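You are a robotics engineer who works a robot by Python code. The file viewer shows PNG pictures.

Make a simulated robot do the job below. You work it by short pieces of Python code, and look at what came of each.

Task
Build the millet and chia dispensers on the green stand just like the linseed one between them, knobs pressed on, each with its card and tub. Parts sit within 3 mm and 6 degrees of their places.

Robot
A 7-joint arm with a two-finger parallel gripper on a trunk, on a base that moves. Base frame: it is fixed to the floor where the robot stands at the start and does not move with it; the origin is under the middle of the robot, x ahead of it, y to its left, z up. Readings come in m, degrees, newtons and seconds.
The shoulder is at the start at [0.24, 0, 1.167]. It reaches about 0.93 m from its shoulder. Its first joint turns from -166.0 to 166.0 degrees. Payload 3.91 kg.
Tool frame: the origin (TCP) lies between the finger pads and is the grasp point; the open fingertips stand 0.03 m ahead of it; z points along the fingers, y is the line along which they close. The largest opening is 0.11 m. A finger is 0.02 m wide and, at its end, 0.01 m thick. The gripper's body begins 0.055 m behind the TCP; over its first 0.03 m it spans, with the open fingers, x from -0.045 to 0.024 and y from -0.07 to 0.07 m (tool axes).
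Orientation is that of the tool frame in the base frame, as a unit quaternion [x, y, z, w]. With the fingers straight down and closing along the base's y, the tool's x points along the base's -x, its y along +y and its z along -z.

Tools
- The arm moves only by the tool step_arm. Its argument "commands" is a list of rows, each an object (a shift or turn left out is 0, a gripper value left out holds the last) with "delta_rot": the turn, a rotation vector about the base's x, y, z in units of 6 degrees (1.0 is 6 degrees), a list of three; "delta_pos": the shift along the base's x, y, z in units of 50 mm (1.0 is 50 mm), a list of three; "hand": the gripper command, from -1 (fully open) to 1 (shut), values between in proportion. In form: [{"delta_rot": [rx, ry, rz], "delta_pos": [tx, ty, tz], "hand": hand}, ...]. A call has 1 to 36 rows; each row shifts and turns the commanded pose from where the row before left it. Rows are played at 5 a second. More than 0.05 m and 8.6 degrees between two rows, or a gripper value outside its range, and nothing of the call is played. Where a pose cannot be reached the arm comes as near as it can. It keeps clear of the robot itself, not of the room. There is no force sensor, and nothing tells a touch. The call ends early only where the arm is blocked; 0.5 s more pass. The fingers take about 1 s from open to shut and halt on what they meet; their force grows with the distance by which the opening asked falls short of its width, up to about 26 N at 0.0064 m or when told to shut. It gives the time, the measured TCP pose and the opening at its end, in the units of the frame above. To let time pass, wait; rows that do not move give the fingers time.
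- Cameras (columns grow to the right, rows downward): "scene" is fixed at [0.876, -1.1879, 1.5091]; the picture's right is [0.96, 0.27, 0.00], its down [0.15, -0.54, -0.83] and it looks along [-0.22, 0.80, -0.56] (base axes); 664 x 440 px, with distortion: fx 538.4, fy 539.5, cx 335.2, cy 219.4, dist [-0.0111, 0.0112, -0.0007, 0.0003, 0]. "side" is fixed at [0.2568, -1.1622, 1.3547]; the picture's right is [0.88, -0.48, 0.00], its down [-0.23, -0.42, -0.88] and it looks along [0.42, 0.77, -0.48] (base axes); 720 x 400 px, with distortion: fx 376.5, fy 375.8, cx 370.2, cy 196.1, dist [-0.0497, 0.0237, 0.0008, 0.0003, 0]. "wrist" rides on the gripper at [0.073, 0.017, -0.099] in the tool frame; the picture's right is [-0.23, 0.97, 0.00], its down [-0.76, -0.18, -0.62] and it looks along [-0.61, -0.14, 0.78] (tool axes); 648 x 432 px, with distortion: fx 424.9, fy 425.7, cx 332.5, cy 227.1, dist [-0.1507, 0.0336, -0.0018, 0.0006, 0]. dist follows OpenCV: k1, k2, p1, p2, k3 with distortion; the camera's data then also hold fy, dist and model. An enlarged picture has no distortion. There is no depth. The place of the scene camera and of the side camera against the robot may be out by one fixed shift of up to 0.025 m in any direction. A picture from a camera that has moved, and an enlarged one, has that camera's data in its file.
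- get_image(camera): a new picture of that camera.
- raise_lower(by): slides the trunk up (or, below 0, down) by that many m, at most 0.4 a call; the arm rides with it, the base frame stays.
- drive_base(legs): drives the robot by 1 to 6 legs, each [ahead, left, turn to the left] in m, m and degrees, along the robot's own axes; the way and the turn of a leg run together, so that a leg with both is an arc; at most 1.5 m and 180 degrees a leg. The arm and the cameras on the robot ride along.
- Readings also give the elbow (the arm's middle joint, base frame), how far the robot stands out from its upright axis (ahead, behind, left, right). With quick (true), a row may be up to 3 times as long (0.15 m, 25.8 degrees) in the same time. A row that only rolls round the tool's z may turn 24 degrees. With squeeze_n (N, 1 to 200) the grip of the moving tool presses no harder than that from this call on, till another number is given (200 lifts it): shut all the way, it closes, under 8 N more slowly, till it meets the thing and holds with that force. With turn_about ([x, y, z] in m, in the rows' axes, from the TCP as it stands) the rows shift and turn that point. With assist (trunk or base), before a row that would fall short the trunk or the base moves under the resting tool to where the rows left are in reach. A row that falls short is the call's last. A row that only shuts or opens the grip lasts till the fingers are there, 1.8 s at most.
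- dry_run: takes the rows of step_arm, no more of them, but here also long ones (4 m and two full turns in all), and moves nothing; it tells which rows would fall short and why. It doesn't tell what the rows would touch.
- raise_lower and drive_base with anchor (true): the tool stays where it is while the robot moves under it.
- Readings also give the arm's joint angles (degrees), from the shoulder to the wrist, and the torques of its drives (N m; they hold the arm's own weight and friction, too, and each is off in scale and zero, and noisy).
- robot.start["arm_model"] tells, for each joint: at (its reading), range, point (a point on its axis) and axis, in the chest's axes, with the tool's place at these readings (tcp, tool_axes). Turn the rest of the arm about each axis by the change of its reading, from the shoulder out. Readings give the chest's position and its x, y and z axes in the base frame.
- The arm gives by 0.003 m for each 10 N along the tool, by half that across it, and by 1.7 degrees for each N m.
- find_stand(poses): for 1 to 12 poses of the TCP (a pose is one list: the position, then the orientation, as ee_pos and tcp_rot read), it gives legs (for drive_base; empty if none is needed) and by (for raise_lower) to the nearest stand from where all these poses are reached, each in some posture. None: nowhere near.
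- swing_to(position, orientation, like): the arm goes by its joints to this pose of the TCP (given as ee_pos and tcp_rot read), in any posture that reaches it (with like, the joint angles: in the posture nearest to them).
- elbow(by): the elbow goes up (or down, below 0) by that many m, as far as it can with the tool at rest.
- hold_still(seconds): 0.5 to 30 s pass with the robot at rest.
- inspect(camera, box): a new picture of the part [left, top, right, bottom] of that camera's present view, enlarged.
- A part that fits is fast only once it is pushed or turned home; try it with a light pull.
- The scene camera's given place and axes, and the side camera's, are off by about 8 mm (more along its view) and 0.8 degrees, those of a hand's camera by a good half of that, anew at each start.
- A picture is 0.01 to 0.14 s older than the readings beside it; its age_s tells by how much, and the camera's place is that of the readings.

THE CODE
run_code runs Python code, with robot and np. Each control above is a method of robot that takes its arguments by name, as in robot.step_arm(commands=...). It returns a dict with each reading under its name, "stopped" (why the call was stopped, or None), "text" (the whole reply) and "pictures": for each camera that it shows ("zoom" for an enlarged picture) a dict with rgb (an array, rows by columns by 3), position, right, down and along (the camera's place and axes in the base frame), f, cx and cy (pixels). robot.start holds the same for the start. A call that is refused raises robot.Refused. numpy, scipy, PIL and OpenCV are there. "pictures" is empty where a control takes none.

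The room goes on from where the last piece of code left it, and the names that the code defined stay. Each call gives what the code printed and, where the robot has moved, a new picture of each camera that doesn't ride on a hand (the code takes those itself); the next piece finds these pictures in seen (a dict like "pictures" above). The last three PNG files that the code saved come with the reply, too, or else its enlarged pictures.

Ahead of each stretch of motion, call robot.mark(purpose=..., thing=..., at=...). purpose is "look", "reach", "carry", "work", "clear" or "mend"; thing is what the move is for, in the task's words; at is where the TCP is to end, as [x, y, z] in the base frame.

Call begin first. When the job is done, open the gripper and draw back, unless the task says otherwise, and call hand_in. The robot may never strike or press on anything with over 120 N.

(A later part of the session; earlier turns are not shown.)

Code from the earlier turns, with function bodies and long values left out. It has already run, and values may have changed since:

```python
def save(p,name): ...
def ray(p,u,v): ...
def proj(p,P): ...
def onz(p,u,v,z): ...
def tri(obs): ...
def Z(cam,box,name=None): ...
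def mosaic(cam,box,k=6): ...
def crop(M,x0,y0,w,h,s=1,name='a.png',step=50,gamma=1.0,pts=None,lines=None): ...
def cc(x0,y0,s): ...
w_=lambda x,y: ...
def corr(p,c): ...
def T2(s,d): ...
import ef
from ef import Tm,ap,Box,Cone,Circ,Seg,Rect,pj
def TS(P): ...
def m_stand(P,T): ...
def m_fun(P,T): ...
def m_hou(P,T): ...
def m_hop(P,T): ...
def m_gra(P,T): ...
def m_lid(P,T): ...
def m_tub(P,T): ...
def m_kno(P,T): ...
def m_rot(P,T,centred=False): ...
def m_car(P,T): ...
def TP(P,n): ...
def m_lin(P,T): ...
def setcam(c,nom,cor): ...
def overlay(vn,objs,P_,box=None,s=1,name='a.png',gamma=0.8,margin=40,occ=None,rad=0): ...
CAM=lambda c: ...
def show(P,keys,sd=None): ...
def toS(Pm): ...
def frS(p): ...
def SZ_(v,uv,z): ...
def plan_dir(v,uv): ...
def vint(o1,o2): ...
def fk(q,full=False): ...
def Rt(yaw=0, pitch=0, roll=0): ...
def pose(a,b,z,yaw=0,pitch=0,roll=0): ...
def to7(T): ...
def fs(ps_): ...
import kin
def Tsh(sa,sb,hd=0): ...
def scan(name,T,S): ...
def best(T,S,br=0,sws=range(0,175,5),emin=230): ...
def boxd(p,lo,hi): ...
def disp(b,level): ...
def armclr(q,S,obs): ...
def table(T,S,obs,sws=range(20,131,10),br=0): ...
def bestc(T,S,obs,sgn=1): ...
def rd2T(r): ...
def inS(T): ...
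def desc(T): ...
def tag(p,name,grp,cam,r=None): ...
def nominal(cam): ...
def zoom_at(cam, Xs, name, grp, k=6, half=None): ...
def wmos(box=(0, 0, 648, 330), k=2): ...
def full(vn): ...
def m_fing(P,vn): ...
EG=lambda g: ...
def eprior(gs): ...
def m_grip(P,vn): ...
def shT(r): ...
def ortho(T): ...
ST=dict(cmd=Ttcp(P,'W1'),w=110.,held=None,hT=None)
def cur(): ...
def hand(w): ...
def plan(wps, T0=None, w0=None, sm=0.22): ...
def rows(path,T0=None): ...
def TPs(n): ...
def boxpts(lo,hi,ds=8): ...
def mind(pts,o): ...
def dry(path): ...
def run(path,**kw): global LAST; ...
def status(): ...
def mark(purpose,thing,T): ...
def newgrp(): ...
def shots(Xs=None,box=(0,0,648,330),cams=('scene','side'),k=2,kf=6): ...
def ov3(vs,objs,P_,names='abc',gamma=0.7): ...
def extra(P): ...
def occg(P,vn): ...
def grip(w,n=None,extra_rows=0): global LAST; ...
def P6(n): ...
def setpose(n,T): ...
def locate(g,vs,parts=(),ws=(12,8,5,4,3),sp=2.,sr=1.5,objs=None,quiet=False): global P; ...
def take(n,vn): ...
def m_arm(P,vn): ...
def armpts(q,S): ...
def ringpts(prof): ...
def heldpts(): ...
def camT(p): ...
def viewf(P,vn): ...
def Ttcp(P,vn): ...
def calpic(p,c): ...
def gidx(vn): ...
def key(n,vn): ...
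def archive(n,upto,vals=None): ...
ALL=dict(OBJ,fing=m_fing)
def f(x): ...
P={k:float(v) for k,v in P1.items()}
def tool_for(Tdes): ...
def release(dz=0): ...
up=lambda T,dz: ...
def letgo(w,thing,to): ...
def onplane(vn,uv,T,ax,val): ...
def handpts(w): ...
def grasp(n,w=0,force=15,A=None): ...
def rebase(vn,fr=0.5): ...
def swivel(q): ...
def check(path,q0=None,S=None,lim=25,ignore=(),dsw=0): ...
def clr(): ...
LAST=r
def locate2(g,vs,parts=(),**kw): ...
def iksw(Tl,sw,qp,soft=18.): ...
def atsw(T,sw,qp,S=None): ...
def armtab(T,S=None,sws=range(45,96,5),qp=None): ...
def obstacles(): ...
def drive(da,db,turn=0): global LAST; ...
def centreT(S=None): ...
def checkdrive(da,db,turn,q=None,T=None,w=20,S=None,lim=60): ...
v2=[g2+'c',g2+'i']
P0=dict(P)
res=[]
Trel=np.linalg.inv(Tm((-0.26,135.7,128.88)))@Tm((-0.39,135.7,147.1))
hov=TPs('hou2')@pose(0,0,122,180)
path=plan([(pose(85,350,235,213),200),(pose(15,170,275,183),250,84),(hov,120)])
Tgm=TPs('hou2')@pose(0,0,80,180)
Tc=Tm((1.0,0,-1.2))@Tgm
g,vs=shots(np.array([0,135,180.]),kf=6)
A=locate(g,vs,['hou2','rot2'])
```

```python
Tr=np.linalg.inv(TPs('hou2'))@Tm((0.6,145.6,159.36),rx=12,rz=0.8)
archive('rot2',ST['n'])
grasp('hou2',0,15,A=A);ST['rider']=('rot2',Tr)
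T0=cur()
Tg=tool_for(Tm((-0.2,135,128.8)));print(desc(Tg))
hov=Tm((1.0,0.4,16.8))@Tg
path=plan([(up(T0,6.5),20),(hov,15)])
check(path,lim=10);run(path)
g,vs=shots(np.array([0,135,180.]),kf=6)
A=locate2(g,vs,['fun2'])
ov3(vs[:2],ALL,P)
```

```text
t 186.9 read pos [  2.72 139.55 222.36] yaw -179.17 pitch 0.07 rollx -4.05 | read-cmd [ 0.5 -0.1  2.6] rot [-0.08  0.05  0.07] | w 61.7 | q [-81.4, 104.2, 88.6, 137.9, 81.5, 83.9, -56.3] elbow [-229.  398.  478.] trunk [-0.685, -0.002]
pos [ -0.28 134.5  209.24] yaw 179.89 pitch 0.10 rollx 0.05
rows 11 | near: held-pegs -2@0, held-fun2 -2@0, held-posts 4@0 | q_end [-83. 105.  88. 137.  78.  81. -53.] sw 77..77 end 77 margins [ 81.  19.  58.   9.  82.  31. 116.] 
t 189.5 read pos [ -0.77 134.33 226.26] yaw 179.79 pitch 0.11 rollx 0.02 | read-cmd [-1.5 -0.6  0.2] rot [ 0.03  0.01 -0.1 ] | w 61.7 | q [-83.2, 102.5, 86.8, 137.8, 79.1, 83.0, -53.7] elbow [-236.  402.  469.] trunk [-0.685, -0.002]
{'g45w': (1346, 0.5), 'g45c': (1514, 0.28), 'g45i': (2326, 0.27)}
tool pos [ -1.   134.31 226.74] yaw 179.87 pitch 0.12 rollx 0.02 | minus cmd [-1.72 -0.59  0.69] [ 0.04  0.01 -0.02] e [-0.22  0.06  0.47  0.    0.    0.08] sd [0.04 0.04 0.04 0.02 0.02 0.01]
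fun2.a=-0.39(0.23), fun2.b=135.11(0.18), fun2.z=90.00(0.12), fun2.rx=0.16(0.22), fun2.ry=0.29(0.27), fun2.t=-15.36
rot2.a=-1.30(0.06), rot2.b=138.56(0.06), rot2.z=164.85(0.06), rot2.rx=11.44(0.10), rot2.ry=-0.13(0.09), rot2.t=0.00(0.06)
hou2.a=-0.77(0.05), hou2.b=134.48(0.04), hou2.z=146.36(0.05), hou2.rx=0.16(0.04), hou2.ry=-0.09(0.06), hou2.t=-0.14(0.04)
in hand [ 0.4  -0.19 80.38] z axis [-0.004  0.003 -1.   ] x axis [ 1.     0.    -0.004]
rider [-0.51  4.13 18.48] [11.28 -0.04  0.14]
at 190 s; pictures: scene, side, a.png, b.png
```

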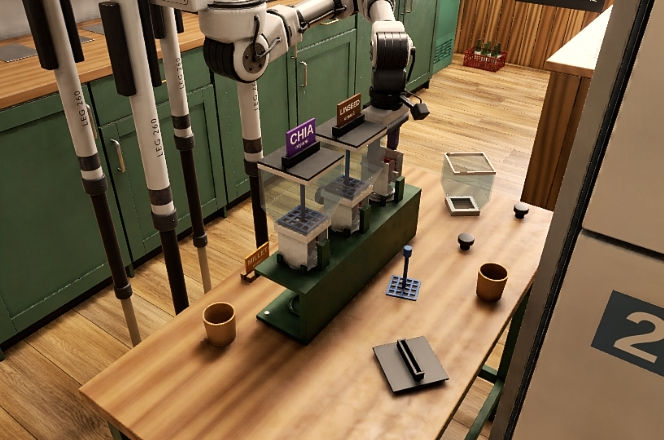

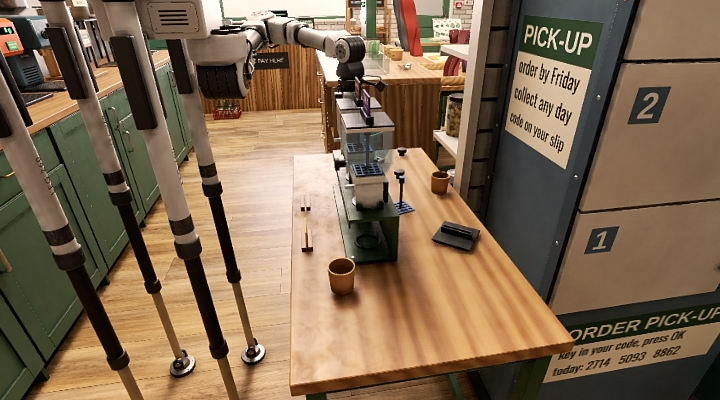

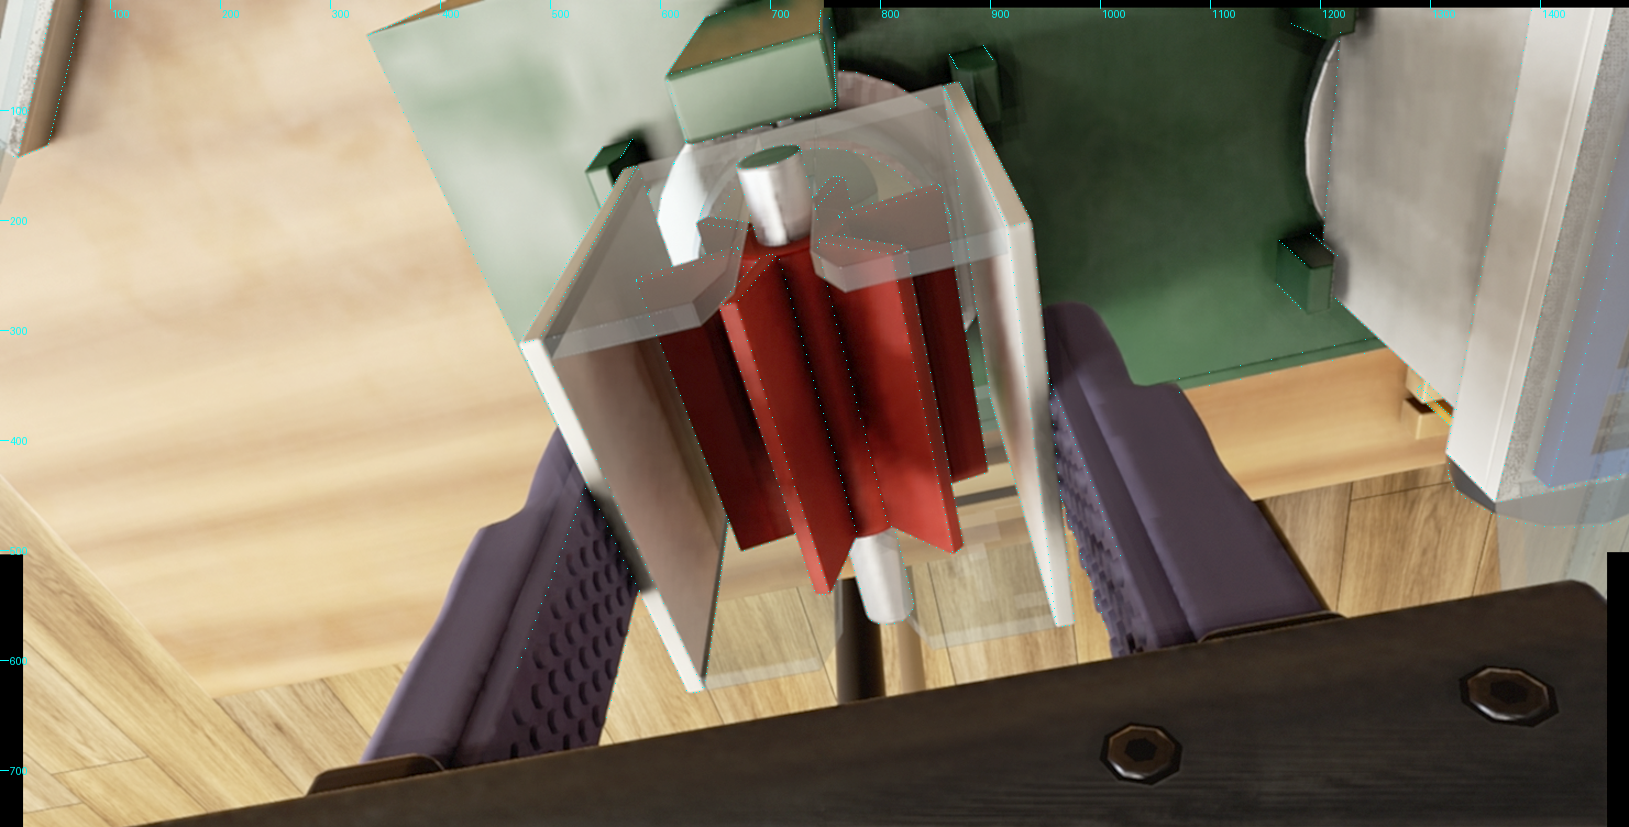

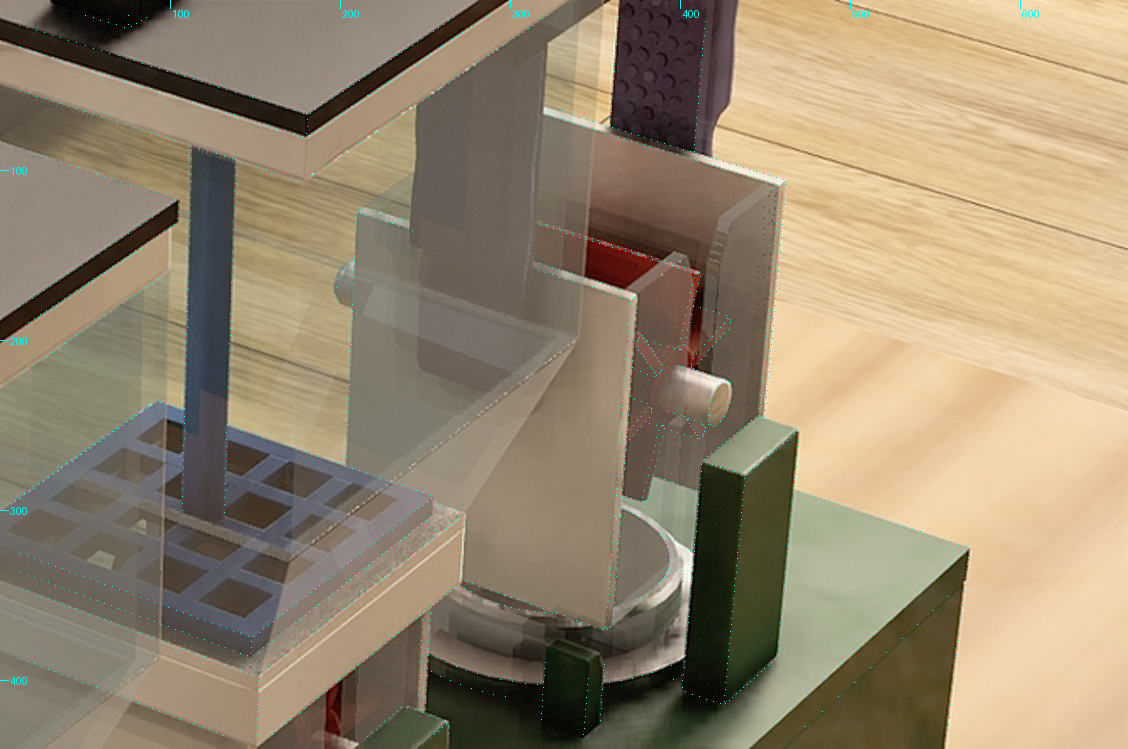

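```python
T0=cur();T1=Tm((0.3,0.4,-18.0))@T0
run(plan([(up(T1,3),20),(T1,10)]))
g,vs=shots(np.array([0,135,180.]),kf=6)
A=locate2(g,vs,['fun2'])
```

```text
t 191.6 read pos [  0.84 134.57 208.16] yaw 179.79 pitch 0.25 rollx -0.07 | read-cmd [-0.2 -0.7  0.1] rot [ 0.13  0.14 -0.1 ] | w 61.7 | q [-82.7, 101.5, 89.8, 137.9, 81.9, 81.7, -54.0] elbow [-236.  403.  464.] trunk [-0.685, -0.002]
{'g46w': (1255, 0.51), 'g46c': (1427, 0.3), 'g46i': (2365, 0.27)}
tool pos [  0.11 134.88 209.29] yaw 179.86 pitch 0.14 rollx 0.02 | minus cmd [-0.92 -0.42  1.25] [ 0.03  0.03 -0.02] e [-0.59  0.53  1.13 -0.12 -0.07  0.08] sd [0.03 0.04 0.04 0.03 0.02 0.01]
fun2.a=-0.50(0.26), fun2.b=135.06(0.30), fun2.z=89.97(0.19), fun2.rx=0.03(0.39), fun2.ry=0.38(0.30), fun2.t=-15.36
rot2.a=-0.17(0.07), rot2.b=139.15(0.07), rot2.z=147.47(0.06), rot2.rx=11.50(0.10), rot2.ry=-0.18(0.10), rot2.t=-0.01(0.06)
hou2.a=0.29(0.05), hou2.b=134.95(0.05), hou2.z=129.04(0.05), hou2.rx=0.13(0.04), hou2.ry=0.01(0.06), hou2.t=-0.04(0.04)
in hand [ 0.37 -0.1  80.25] z axis [-0.002  0.003 -1.   ] x axis [ 1.    -0.002 -0.002]
rider [-0.46  4.23 18.42] [11.37 -0.18  0.03]
at 192 s; pictures: scene, side, 658_zoom.png, 659_zoom.png, 660_zoom.png
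```

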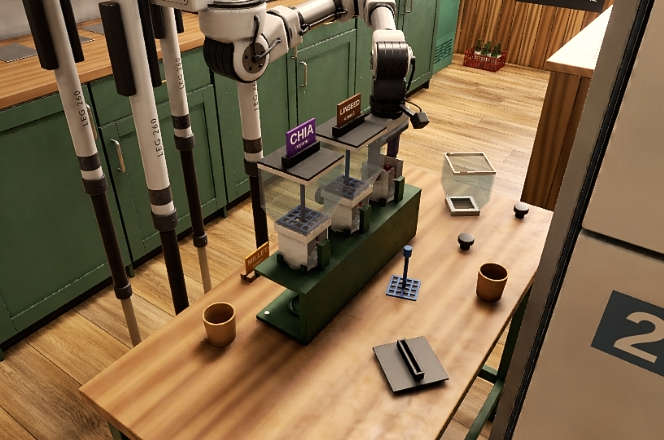

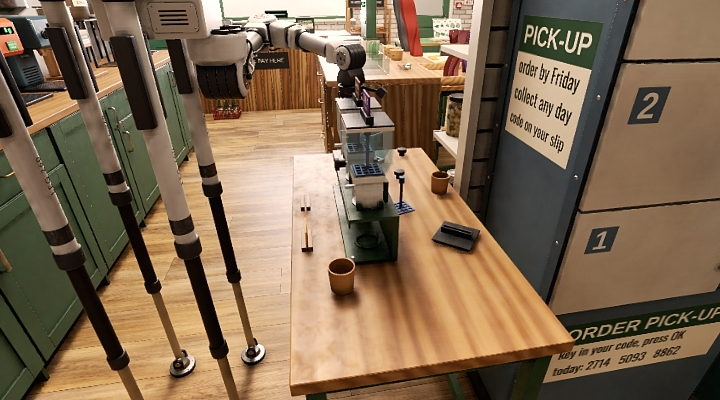

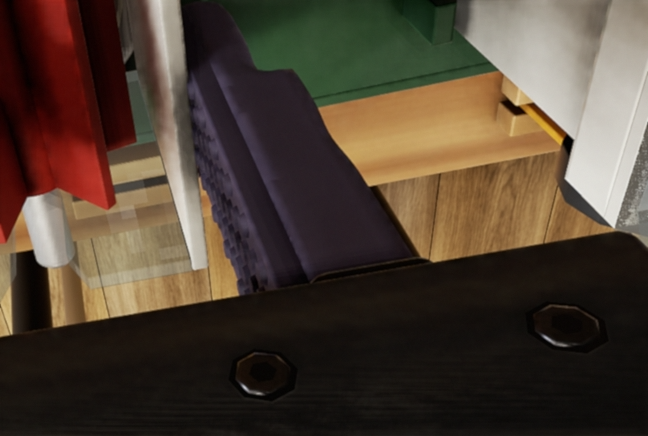

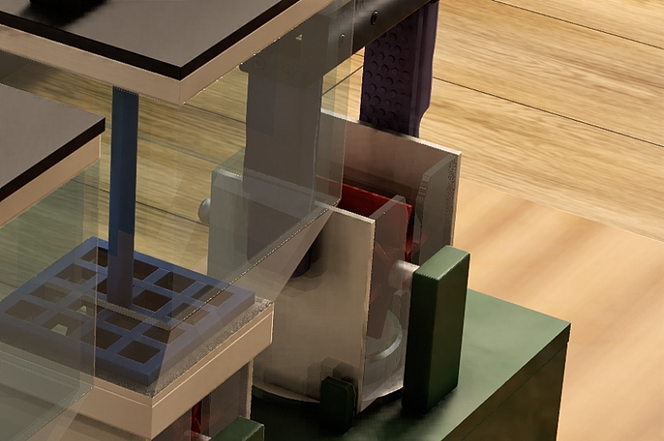

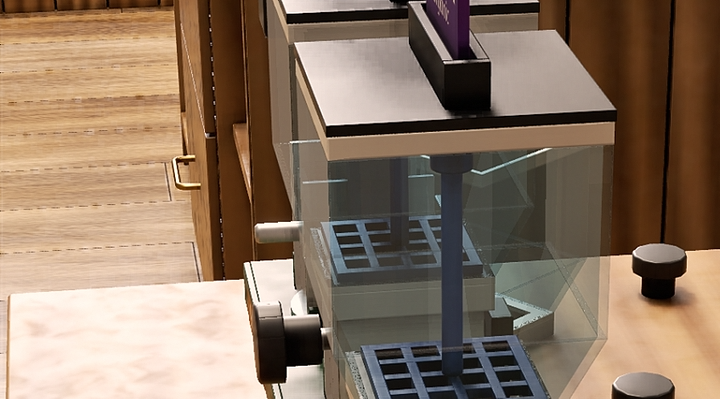

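```python
T0=cur()
letgo(80,'millet housing',up(T0,50));ST['rider']=None
Th=pose(P['hop2.a']+1.8,P['hop2.b']+0.3,133.0,P['hop2.t']+180.2)
path=plan([(up(T0,55),130,110),(pose(25,195,270,188),220),(pose(98,374,220,218),250),(up(Th,42),150),(Th,50)])
check(path,lim=30);dry(path)
mark('reach','millet hopper',Th)
run(path)
g,vs=shots(np.array([50,260,120.]),kf=3)
A=locate(g,vs,['hop2','hou2']);clr()
ov3(vs[:2],ALL,P)
```

```text
t 192.4 read pos [  0.78 134.44 208.16] yaw 179.79 pitch 0.25 rollx -0.07 | read-cmd [-0.2 -0.9  0.1] rot [ 0.13  0.14 -0.1 ] | w 79.6 | q [-82.7, 101.5, 89.8, 137.9, 81.9, 81.7, -54.0] elbow [-236.  403.  464.] trunk [-0.685, -0.002]
rows 18 | near: fing-hop2 5@13, fing-hou2 9@0, fing-rot2 12@0, fing-lin 23@3, body-lin 29@0 | q_end [-85.  94. 101.  98.  87.  78. -50.] sw 79..79 end 79 margins [ 74.  19.  46.   9.  77.  29. 118.] 
dry: every row is in reach
t 196.2 read pos [100.09 377.25 133.26] yaw -141.65 pitch -0.09 rollx 0.13 | read-cmd [-1.1 -0.9  0.3] rot [-0.05 -0.16 -0.02] | w 108.0 | q [-85.7, 93.7, 100.6, 98.2, 87.8, 78.8, -49.8] elbow [-252.  414.  407.] trunk [-0.685, -0.002]
{'g47w': (843, 0.45), 'g47c': (3540, 0.26), 'g47i': (4270, 0.26)}
tool pos [ 99.51 377.59 134.81] yaw -141.67 pitch -0.08 rollx 0.21 | minus cmd [-1.7  -0.54  1.81] [-0.11 -0.19 -0.05] e [-0.44  0.52  1.55 -0.08 -0.01 -0.03] sd [0.08 0.22 0.11 0.07 0.05 0.03]
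hop2.a=99.41(0.09), hop2.b=377.96(0.10), hop2.z=0.27(0.11), hop2.rx=-0.03(0.07), hop2.ry=0.03(0.05), hop2.t=38.21(0.04)
hou2.a=-0.27(0.18), hou2.b=135.28(0.30), hou2.z=128.69(0.17), hou2.rx=-0.07(0.17), hou2.ry=0.09(0.18), hou2.t=0.03(0.16)
sw 80.2 arm clearance 77 (hop2)
at 196 s; pictures: scene, side, a.png, b.png
```

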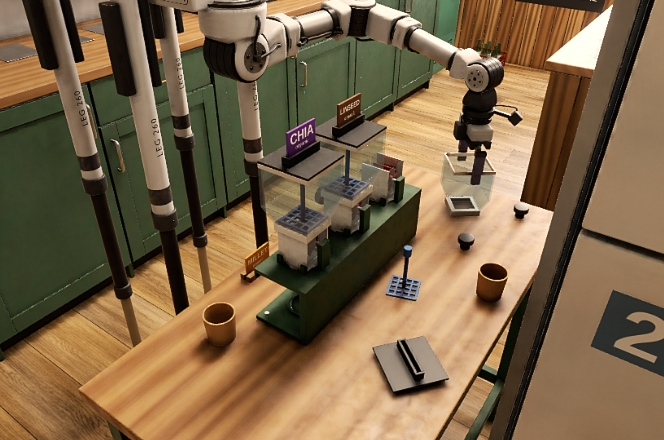

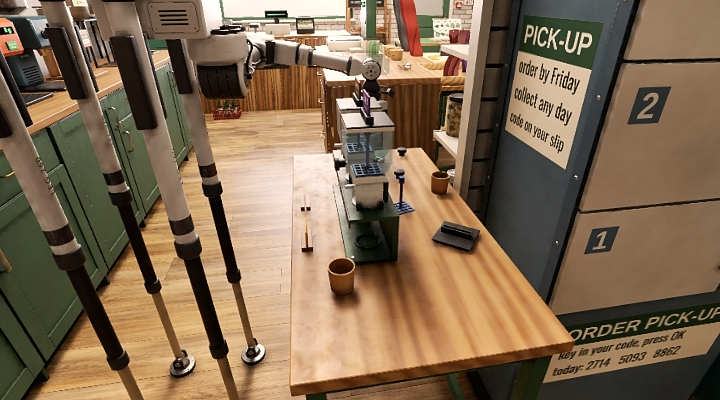

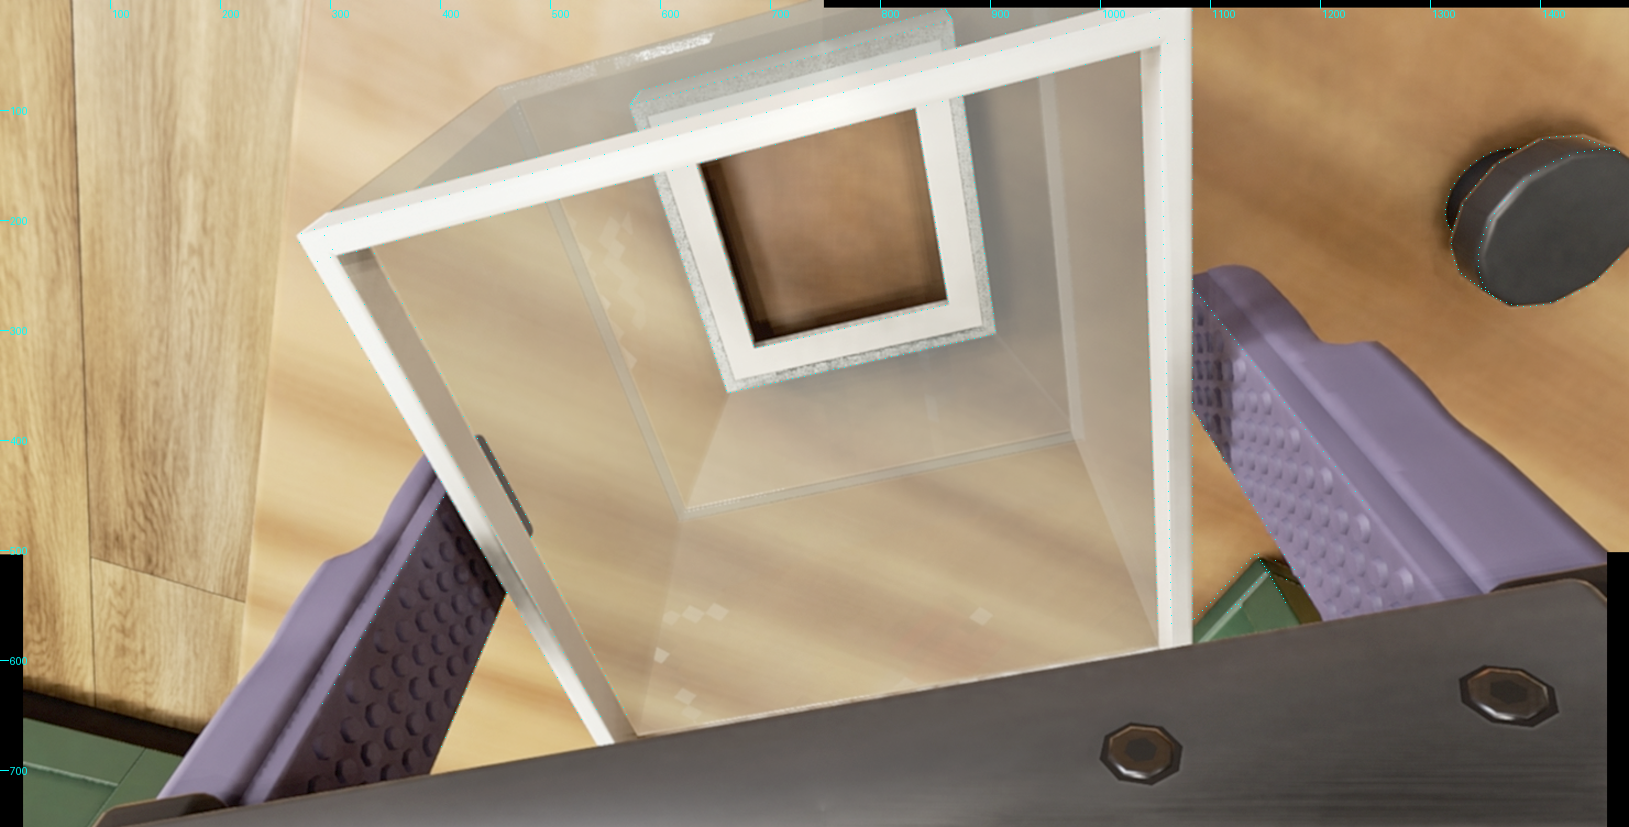

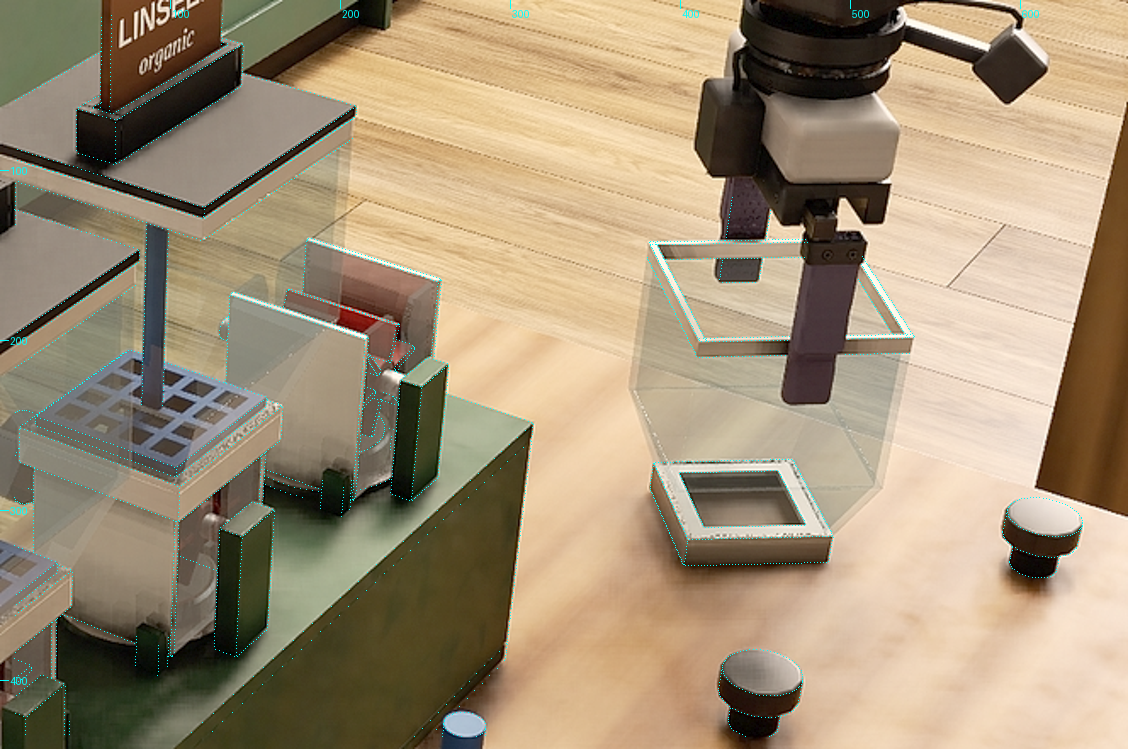

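```python
grasp('hop2',0,20,A=A)
T0=cur()
Tg=tool_for(Tm((0,135.1,191.9)));print(desc(Tg))
hov=Tm((1.0,0.5,16))@Tg
path=plan([(up(T0,40),120),(pose(85,345,290,212),250),(pose(12,185,372,182),250),(Tm((0,3,22))@hov,150),(hov,50)])
check(path,lim=30);assert dry(path)
mark('carry','millet hopper',Tg)
run(path)
g,vs=shots(np.array([0,135,240.]),kf=4)
A=locate(g,vs,['hou2']);clr()
ov3(vs,ALL,P)
```

```text
t 197.2 read pos [100.03 377.43 133.16] yaw -141.65 pitch -0.09 rollx 0.13 | read-cmd [-1.2 -0.7  0.2] rot [-0.05 -0.16 -0.02] | w 98.0 | q [-85.7, 93.7, 100.6, 98.2, 87.8, 78.8, -49.8] elbow [-253.  413.  409.] trunk [-0.685, -0.002]
pos [ -0.22 134.69 326.44] yaw -179.88 pitch -0.11 rollx 0.18
rows 17 | near: held-table -1@0, held-hou2 4@16, held-rot2 13@16, fing-lin 26@16, held-posts 29@16 | q_end [-84. 106.  68. 131.  64.  95. -51.] sw 80..83 end 83 margins [ 73.  16.  46.  16.  76.  18. 121.] 
dry: every row is in reach
t 200.8 read pos [  0.55 134.79 344.36] yaw -179.74 pitch -0.02 rollx 0.11 | read-cmd [-0.2 -0.4  1.9] rot [0.07 0.09 0.14] | w 98.0 | q [-86.0, 111.1, 69.7, 131.6, 61.0, 90.1, -49.4] elbow [-261.  389.  531.] trunk [-0.685, -0.002]
{'g48w': (1277, 0.4), 'g48c': (2631, 0.27), 'g48i': (3221, 0.21)}
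tool pos [ -0.61 134.71 344.04] yaw -179.65 pitch -0.02 rollx 0.18 | minus cmd [-1.4  -0.48  1.61] [0.   0.09 0.23] e [-1.13  0.3  -0.32 -0.06  0.02  0.09] sd [0.05 0.04 0.04 0.02 0.02 0.02]
hou2.a=-0.07(0.15), hou2.b=134.71(0.27), hou2.z=128.22(0.26), hou2.rx=-1.81(0.28), hou2.ry=-0.62(0.16), hou2.t=-0.04(0.13)
hop2.a=-0.65(0.05), hop2.b=134.74(0.04), hop2.z=209.70(0.03), hop2.rx=0.06(0.02), hop2.ry=0.07(0.02), hop2.t=0.22(0.03)
in hand [ -0.09  -0.45 134.34] z axis [ 0.002  0.004 -1.   ] x axis [1.    0.002 0.002]
sw 77.4 arm clearance 85 (lin)
at 201 s; pictures: scene, side, a.png, b.png, c.png
```

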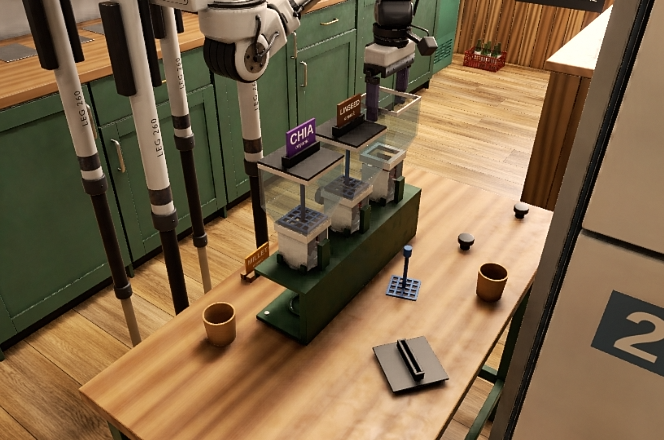

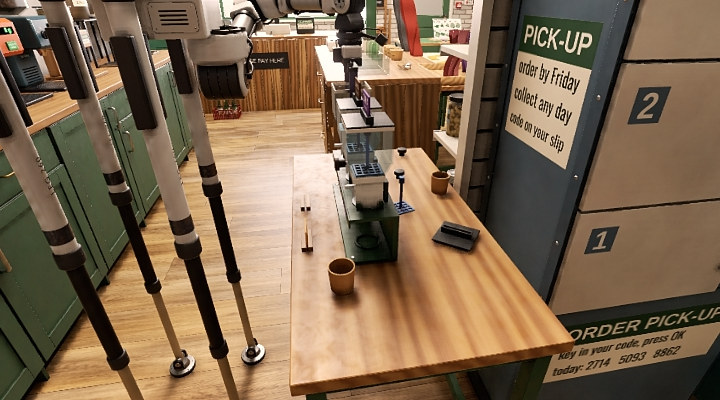

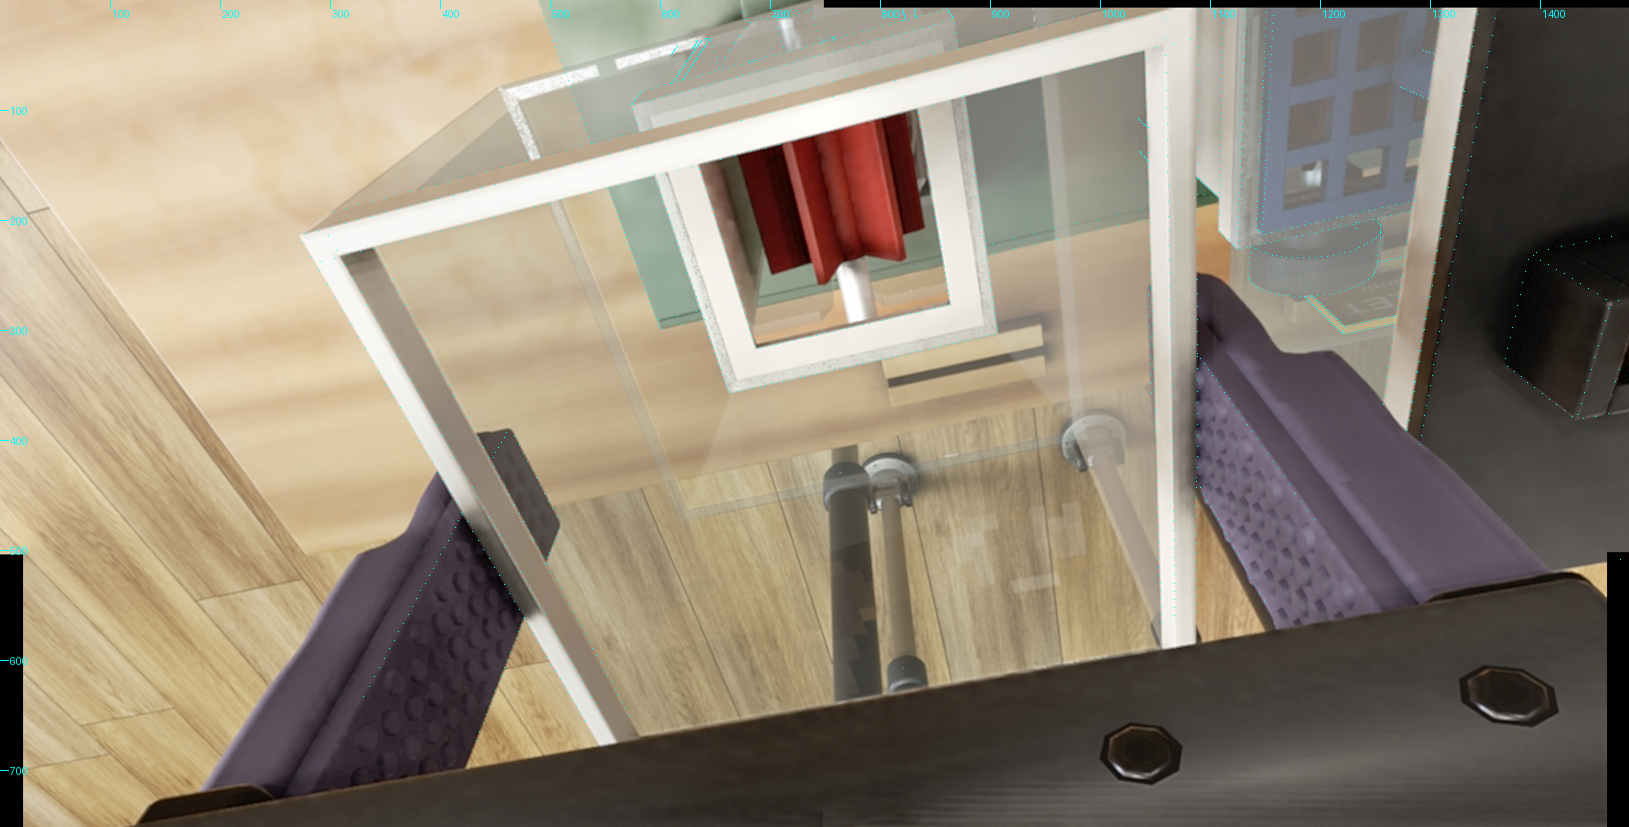

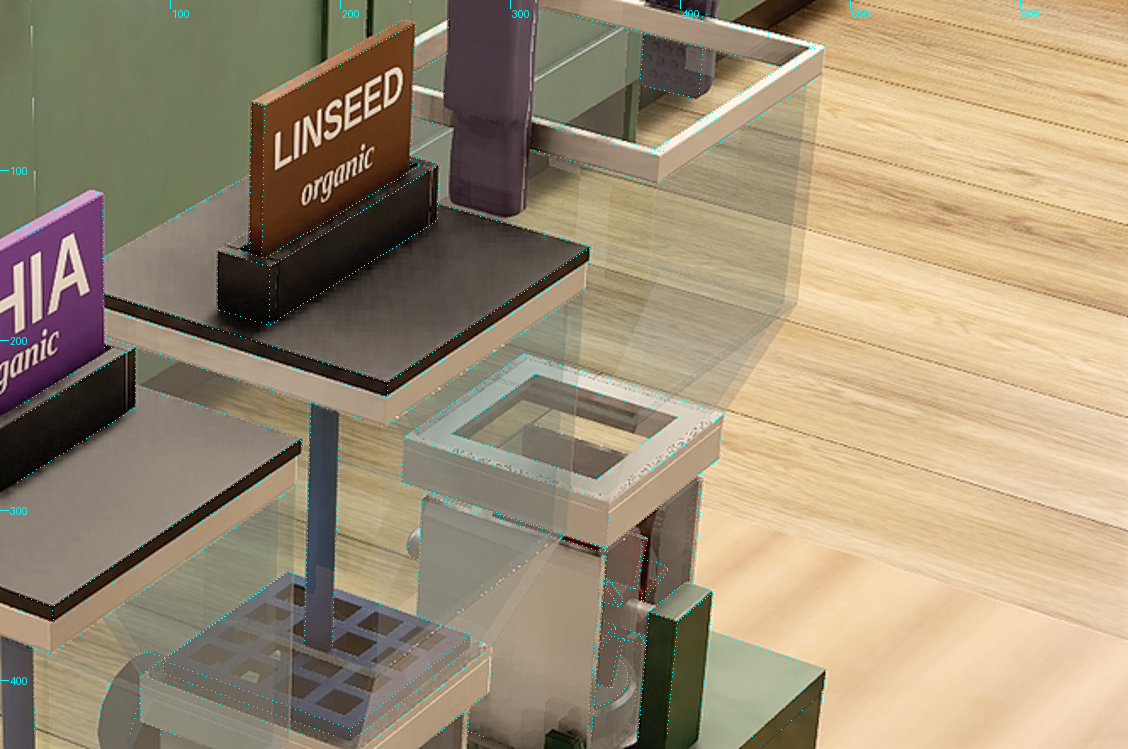

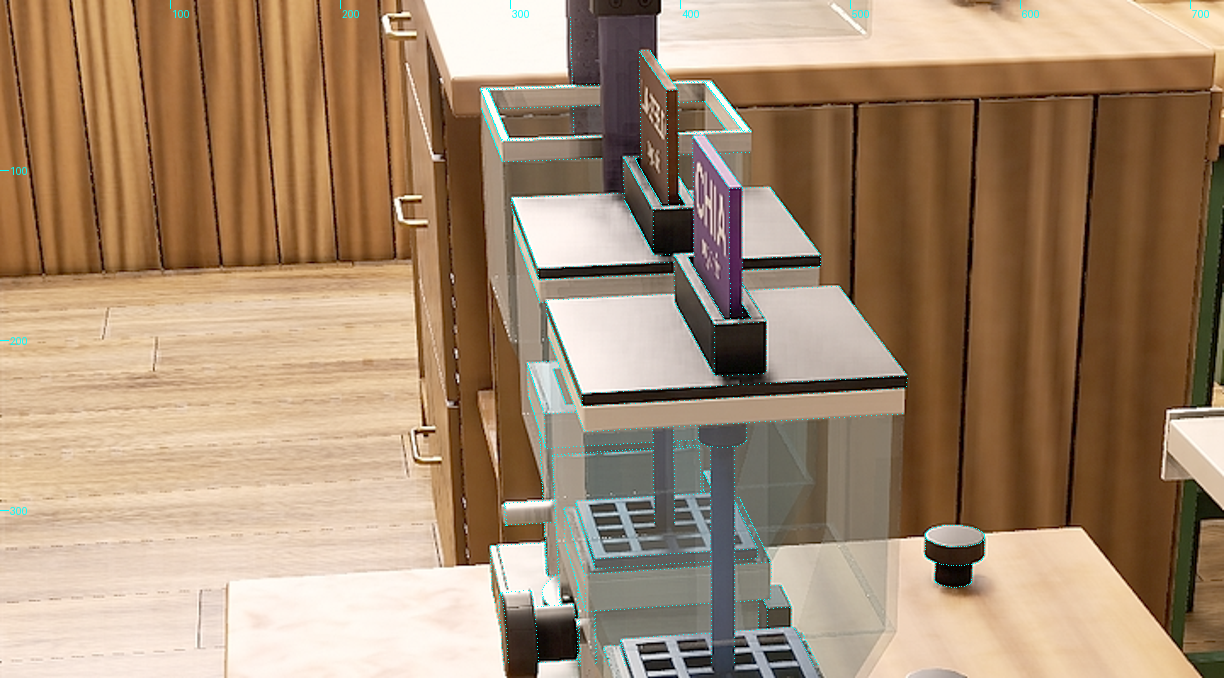

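```python
setpose('hou2',Tm((-0.1,135.1,128.85)))
T0=cur();T1=Tm((0.3,0.3,-17.6))@T0;T1[:3,:3]=Tm(rz=-0.15)[:3,:3]@T1[:3,:3]
run(plan([(up(T1,14),10),(up(T1,3),15),(T1,8)]))
g,vs=shots(np.array([0,135,230.]),kf=4)
A=locate(g,vs,[]);clr()
ov3(vs[1:2],ALL,P)
```

```text
t 203.5 read pos [  0.21 134.56 326.66] yaw 179.79 pitch -0.02 rollx 0.11 | read-cmd [-0.9 -0.9  1.8] rot [ 0.07  0.09 -0.18] | w 98.0 | q [-85.8, 110.1, 72.1, 132.9, 63.4, 88.6, -49.4] elbow [-258.  386.  524.] trunk [-0.685, -0.002]
{'g49w': (1300, 0.4), 'g49c': (2670, 0.27), 'g49i': (3293, 0.2)}
tool pos [ -0.06 134.93 326.37] yaw 179.86 pitch -0.02 rollx 0.14 | minus cmd [-1.14 -0.56  1.53] [ 0.04  0.09 -0.11] e [-0.13  0.43 -0.3  -0.03  0.    0.07] sd [0.04 0.04 0.04 0.02 0.02 0.02]
hop2.a=-0.11(0.05), hop2.b=135.05(0.04), hop2.z=192.04(0.03), hop2.rx=0.09(0.02), hop2.ry=0.08(0.02), hop2.t=-0.28(0.03)
in hand [ -0.11  -0.44 134.32] z axis [ 0.002  0.004 -1.   ] x axis [1.    0.002 0.002]
sw 77.4 arm clearance 76 (lin)
at 204 s; pictures: scene, side, a.png
```

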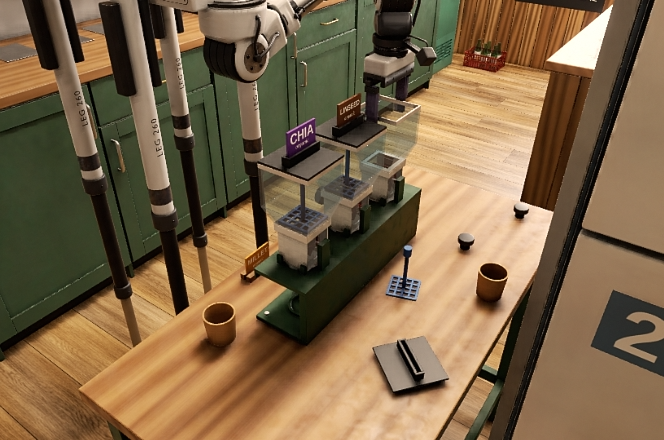

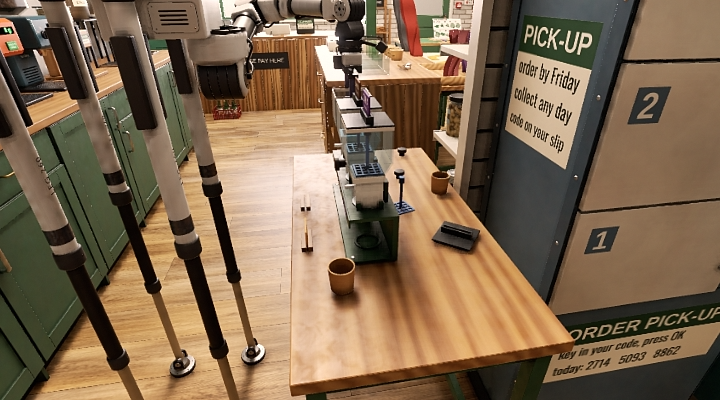

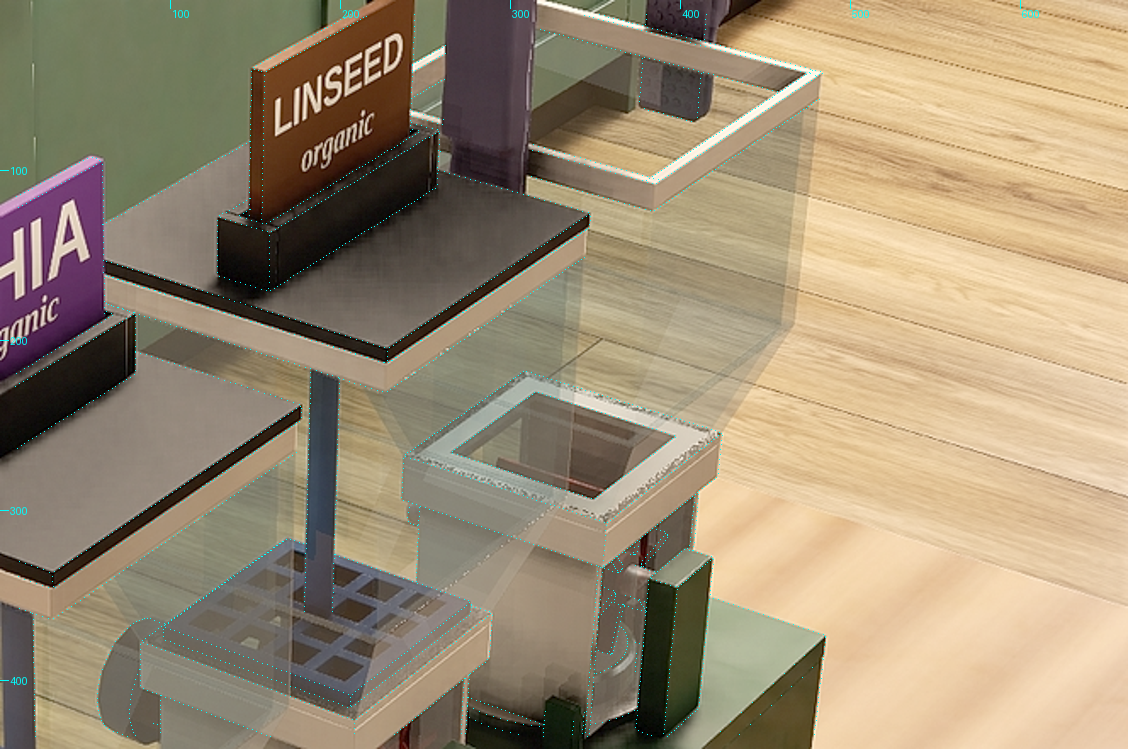

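```python
T0=cur()
letgo(110,'millet hopper',up(T0,50))
print('gra',armtab(pose(125.8,28.3,116,197.75),sws=range(30,130,8)))
print('lid',armtab(pose(230.9,-145.4,44,141.2),sws=range(20,130,8)))
Tg=pose(P['gra2.a']+1.2,P['gra2.b']+0.5,115,197.75)
path=plan([(up(T0,52),120),(pose(110,120,385,188),250),(pose(135,40,290,197),250,32),(Tm((6,0,50))@Tg,220),(Tg,70)])
check(path,lim=45);dry(path)
```

```text
t 204.3 read pos [  0.21 134.56 326.56] yaw 179.79 pitch -0.15 rollx 0.21 | read-cmd [-0.9 -0.9  1.7] rot [-0.03 -0.04 -0.18] | w 110.0 | q [-85.8, 110.1, 72.1, 132.9, 63.4, 88.6, -49.4] elbow [-258.  386.  524.] trunk [-0.685, -0.002]
gra 30:m-5 c25 | 38:m-1 c23 | 46:m4 c22 | 54:m9 c21 | 62:m16 c16 | 70:m22 c10 | 78:m28 c5 | 86:m31 c-10 | 94:m26 c-29 | 102:m19 c-38 | 110:m13 c-41 | 118:m7 c-46 | 126:m0 c-47
lid 20:m-11 c71 | 28:m-3 c63 | 36:m4 c52 | 44:m11 c44 | 52:m18 c40 | 60:m25 c41 | 68:m30 c19 | 76:m35 c-6 | 84:m39 c-34 | 92:m34 c-61 | 100:m29 c-80 | 108:m24 c-73 | 116:m19 c-56 | 124:m15 c-63
rows 18 | near: arm-hop2 -6@17, fing-hop2 5@0, fing-gra2 8@14, fing-lin 16@0, arm-lin 18@17, body-lin 30@14, body-posts 35@17, body-hop2 43@14 | q_end [-53.  91. 101. 115.  94.  80. -80.] sw 80..83 end 83 margins [79. 15. 46. 14. 70. 17. 92.] 
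dry: every row is in reach
at 204 s; pictures: scene, side
```

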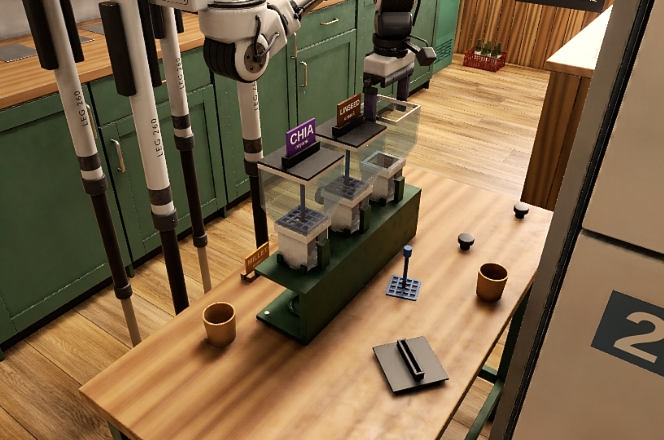

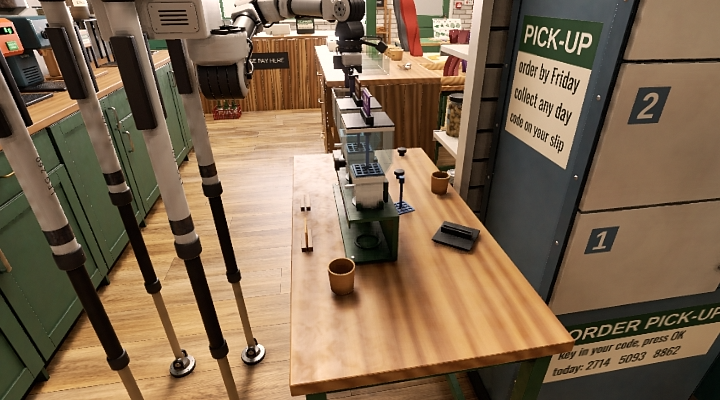

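```python
def lean(tip,yaw,pitch,roll=0,d=22):
    # tool whose point d mm ahead of the TCP lies at tip
    T=pose(*tip,yaw,pitch,roll);return T@Tm((0,0,-d))
G=np.array([P['gra2.a'],P['gra2.b'],95.])
for yaw in(-27,17.75,62):
  for p in(0,-10,-20,-30):
    T=lean(G,yaw,p,180)
    print(yaw,p,armtab(T,sws=range(46,95,8)))
print()
for yaw in(0,90,180,270):
  for p in(-10,-20):
    T=lean((0,135,95+332.),yaw,p,180)
    print('high',yaw,p,armtab(T,sws=range(54,110,8)))
```

```text
-27 0 46:m4 c22 | 54:m9 c21 | 62:m15 c16 | 70:m22 c11 | 78:m28 c5 | 86:m31 c-10 | 94:m26 c-28
-27 -10 46:m6 c47 | 54:m11 c44 | 62:m17 c42 | 70:m23 c30 | 78:m29 c7 | 86:m24 c-14 | 94:m18 c-34
-27 -20 46:m9 c71 | 54:m14 c66 | 62:m19 c48 | 70:m24 c30 | 78:m22 c10 | 86:m16 c-11 | 94:m10 c-25
-27 -30 46:m12 c76 | 54:m17 c63 | 62:m22 c49 | 70:m19 c30 | 78:m13 c7 | 86:m8 c-12 | 94:m2 c-21
17.75 0 46:m4 c22 | 54:m9 c21 | 62:m15 c16 | 70:m22 c11 | 78:m28 c5 | 86:m31 c-10 | 94:m26 c-28
17.75 -10 46:m6 c49 | 54:m11 c45 | 62:m17 c41 | 70:m23 c30 | 78:m29 c13 | 86:m30 c-4 | 94:m23 c-18
17.75 -20 46:m9 c71 | 54:m14 c62 | 62:m19 c44 | 70:m25 c26 | 78:m30 c10 | 86:m26 c-3 | 94:m20 c-9
17.75 -30 46:m12 c69 | 54:m17 c54 | 62:m22 c39 | 70:m27 c24 | 78:m26 c12 | 86:m20 c4 | 94:m15 c1
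62 0 46:m4 c22 | 54:m9 c21 | 62:m15 c16 | 70:m22 c11 | 78:m28 c5 | 86:m31 c-10 | 94:m26 c-28
62 -10 46:m5 c33 | 54:m10 c29 | 62:m16 c24 | 70:m22 c19 | 78:m29 c5 | 86:m35 c-10 | 94:m31 c-23
62 -20 46:m7 c39 | 54:m12 c35 | 62:m18 c28 | 70:m24 c16 | 78:m30 c6 | 86:m36 c-1 | 94:m34 c-4
62 -30 46:m9 c43 | 54:m14 c36 | 62:m20 c28 | 70:m25 c23 | 78:m31 c19 | 86:m37 c17 | 94:m35 c15

high 0 -10 54:m-11 c164 | 62:m-5 c164 | 70:m0 c164 | 78:m6 c164 | 86:m3 c164 | 94:m-2 c164 | 102:m-7 c164
high 0 -20 54:m-11 c163 | 62:m-5 c163 | 70:m1 c163 | 78:m1 c163 | 86:m-3 c163 | 94:m-7 c163 | 102:m-12 c163
high 90 -10 54:m-11 c176 | 62:m-5 c176 | 70:m1 c176 | 78:m7 c176 | 86:m12 c176 | 94:m11 c176 | 102:m5 c176
high 90 -20 54:m-11 c185 | 62:m-4 c185 | 70:m1 c185 | 78:m7 c185 | 86:m13 c185 | 94:m17 c185 | 102:m12 c185
high 180 -10 54:m-9 c164 | 62:m-3 c164 | 70:m2 c164 | 78:m7 c164 | 86:m13 c164 | 94:m10 c164 | 102:m3 c164
high 180 -20 54:m-7 c163 | 62:m-1 c163 | 70:m3 c163 | 78:m9 c163 | 86:m14 c163 | 94:m14 c163 | 102:m10 c163
high 270 -10 54:m-10 c153 | 62:m-4 c153 | 70:m1 c153 | 78:m7 c153 | 86:m1 c153 | 94:m-4 c153 | 102:m-10 c153
high 270 -20 54:m-10 c140 | 62:m-4 c140 | 70:m1 c140 | 78:m0 c140 | 86:m-7 c140 | 94:m-13 c140 | 102:m-19 c140
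at 204 s; pictures: none, as the robot has not moved
```

```python
Tg=lean(G+[1.3,0.5,-1.2],17.75,-12,180);print(desc(Tg))
hov=up(Tg,55)
T0=cur()
path=plan([(up(T0,52),120),(pose(115,120,385,8,-4,180),250),(Tm((8,8,150))@Tg,250,32),(hov,150)])
q=check(path,lim=45);dry(path)
print(armtab(hov,sws=range(54,95,4)));print(armtab(Tg,sws=range(54,95,4)))
S=inS(shT(LAST))
for sw in(83,70,64,60):
    qq=atsw(hov,sw,q);print(sw,np.round(ap(S,kin.fk(qq)[1])))
print([(round(T[0,3]),round(T[2,3]),round(w,1)) for T,w in path])
```

```text
pos [131.42  30.18 115.32] yaw -162.25 pitch 12.00 rollx 0.00
rows 16 | near: fing-hop2 5@0, fing-lin 16@0, arm-hop2 36@15, fing-gra2 37@15, body-lin 43@0 | q_end [-51.  94.  96. 107.  76.  87. -72.] sw 80..83 end 83 margins [ 79.  15.  51.  14.  88.  15. 100.] 
dry: every row is in reach
54:m7 c66 | 58:m10 c66 | 62:m13 c66 | 66:m16 c66 | 70:m19 c66 | 74:m22 c60 | 78:m25 c49 | 82:m28 c39 | 86:m25 c29 | 90:m22 c19 | 94:m19 c9
54:m12 c50 | 58:m14 c49 | 62:m17 c44 | 66:m20 c38 | 70:m23 c29 | 74:m26 c20 | 78:m29 c11 | 82:m32 c3 | 86:m29 c-4 | 90:m26 c-10 | 94:m23 c-13
83 [-62. 316. 413.]
70 [-60. 302. 472.]
64 [-59. 291. 497.]
60 [-59. 282. 514.]
[(1, 326, np.float64(110.0)), (1, 332, np.float64(110.0)), (2, 345, np.float64(110.0)), (9, 361, np.float64(110.0)), (30, 374, np.float64(110.0)), (64, 378, np.float64(108.5)), (97, 370, np.float64(101.4)), (118, 347, np.float64(85.7)), (129, 314, np.float64(64.6)), (134, 279, np.float64(45.9)), (136, 248, np.float64(35.4)), (135, 220, np.float64(32.2)), (134, 195, np.float64(32.0)), (132, 179, np.float64(32.0)), (132, 172, np.float64(32.0)), (131, 170, 32)]
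at 204 s; pictures: scene, side
```

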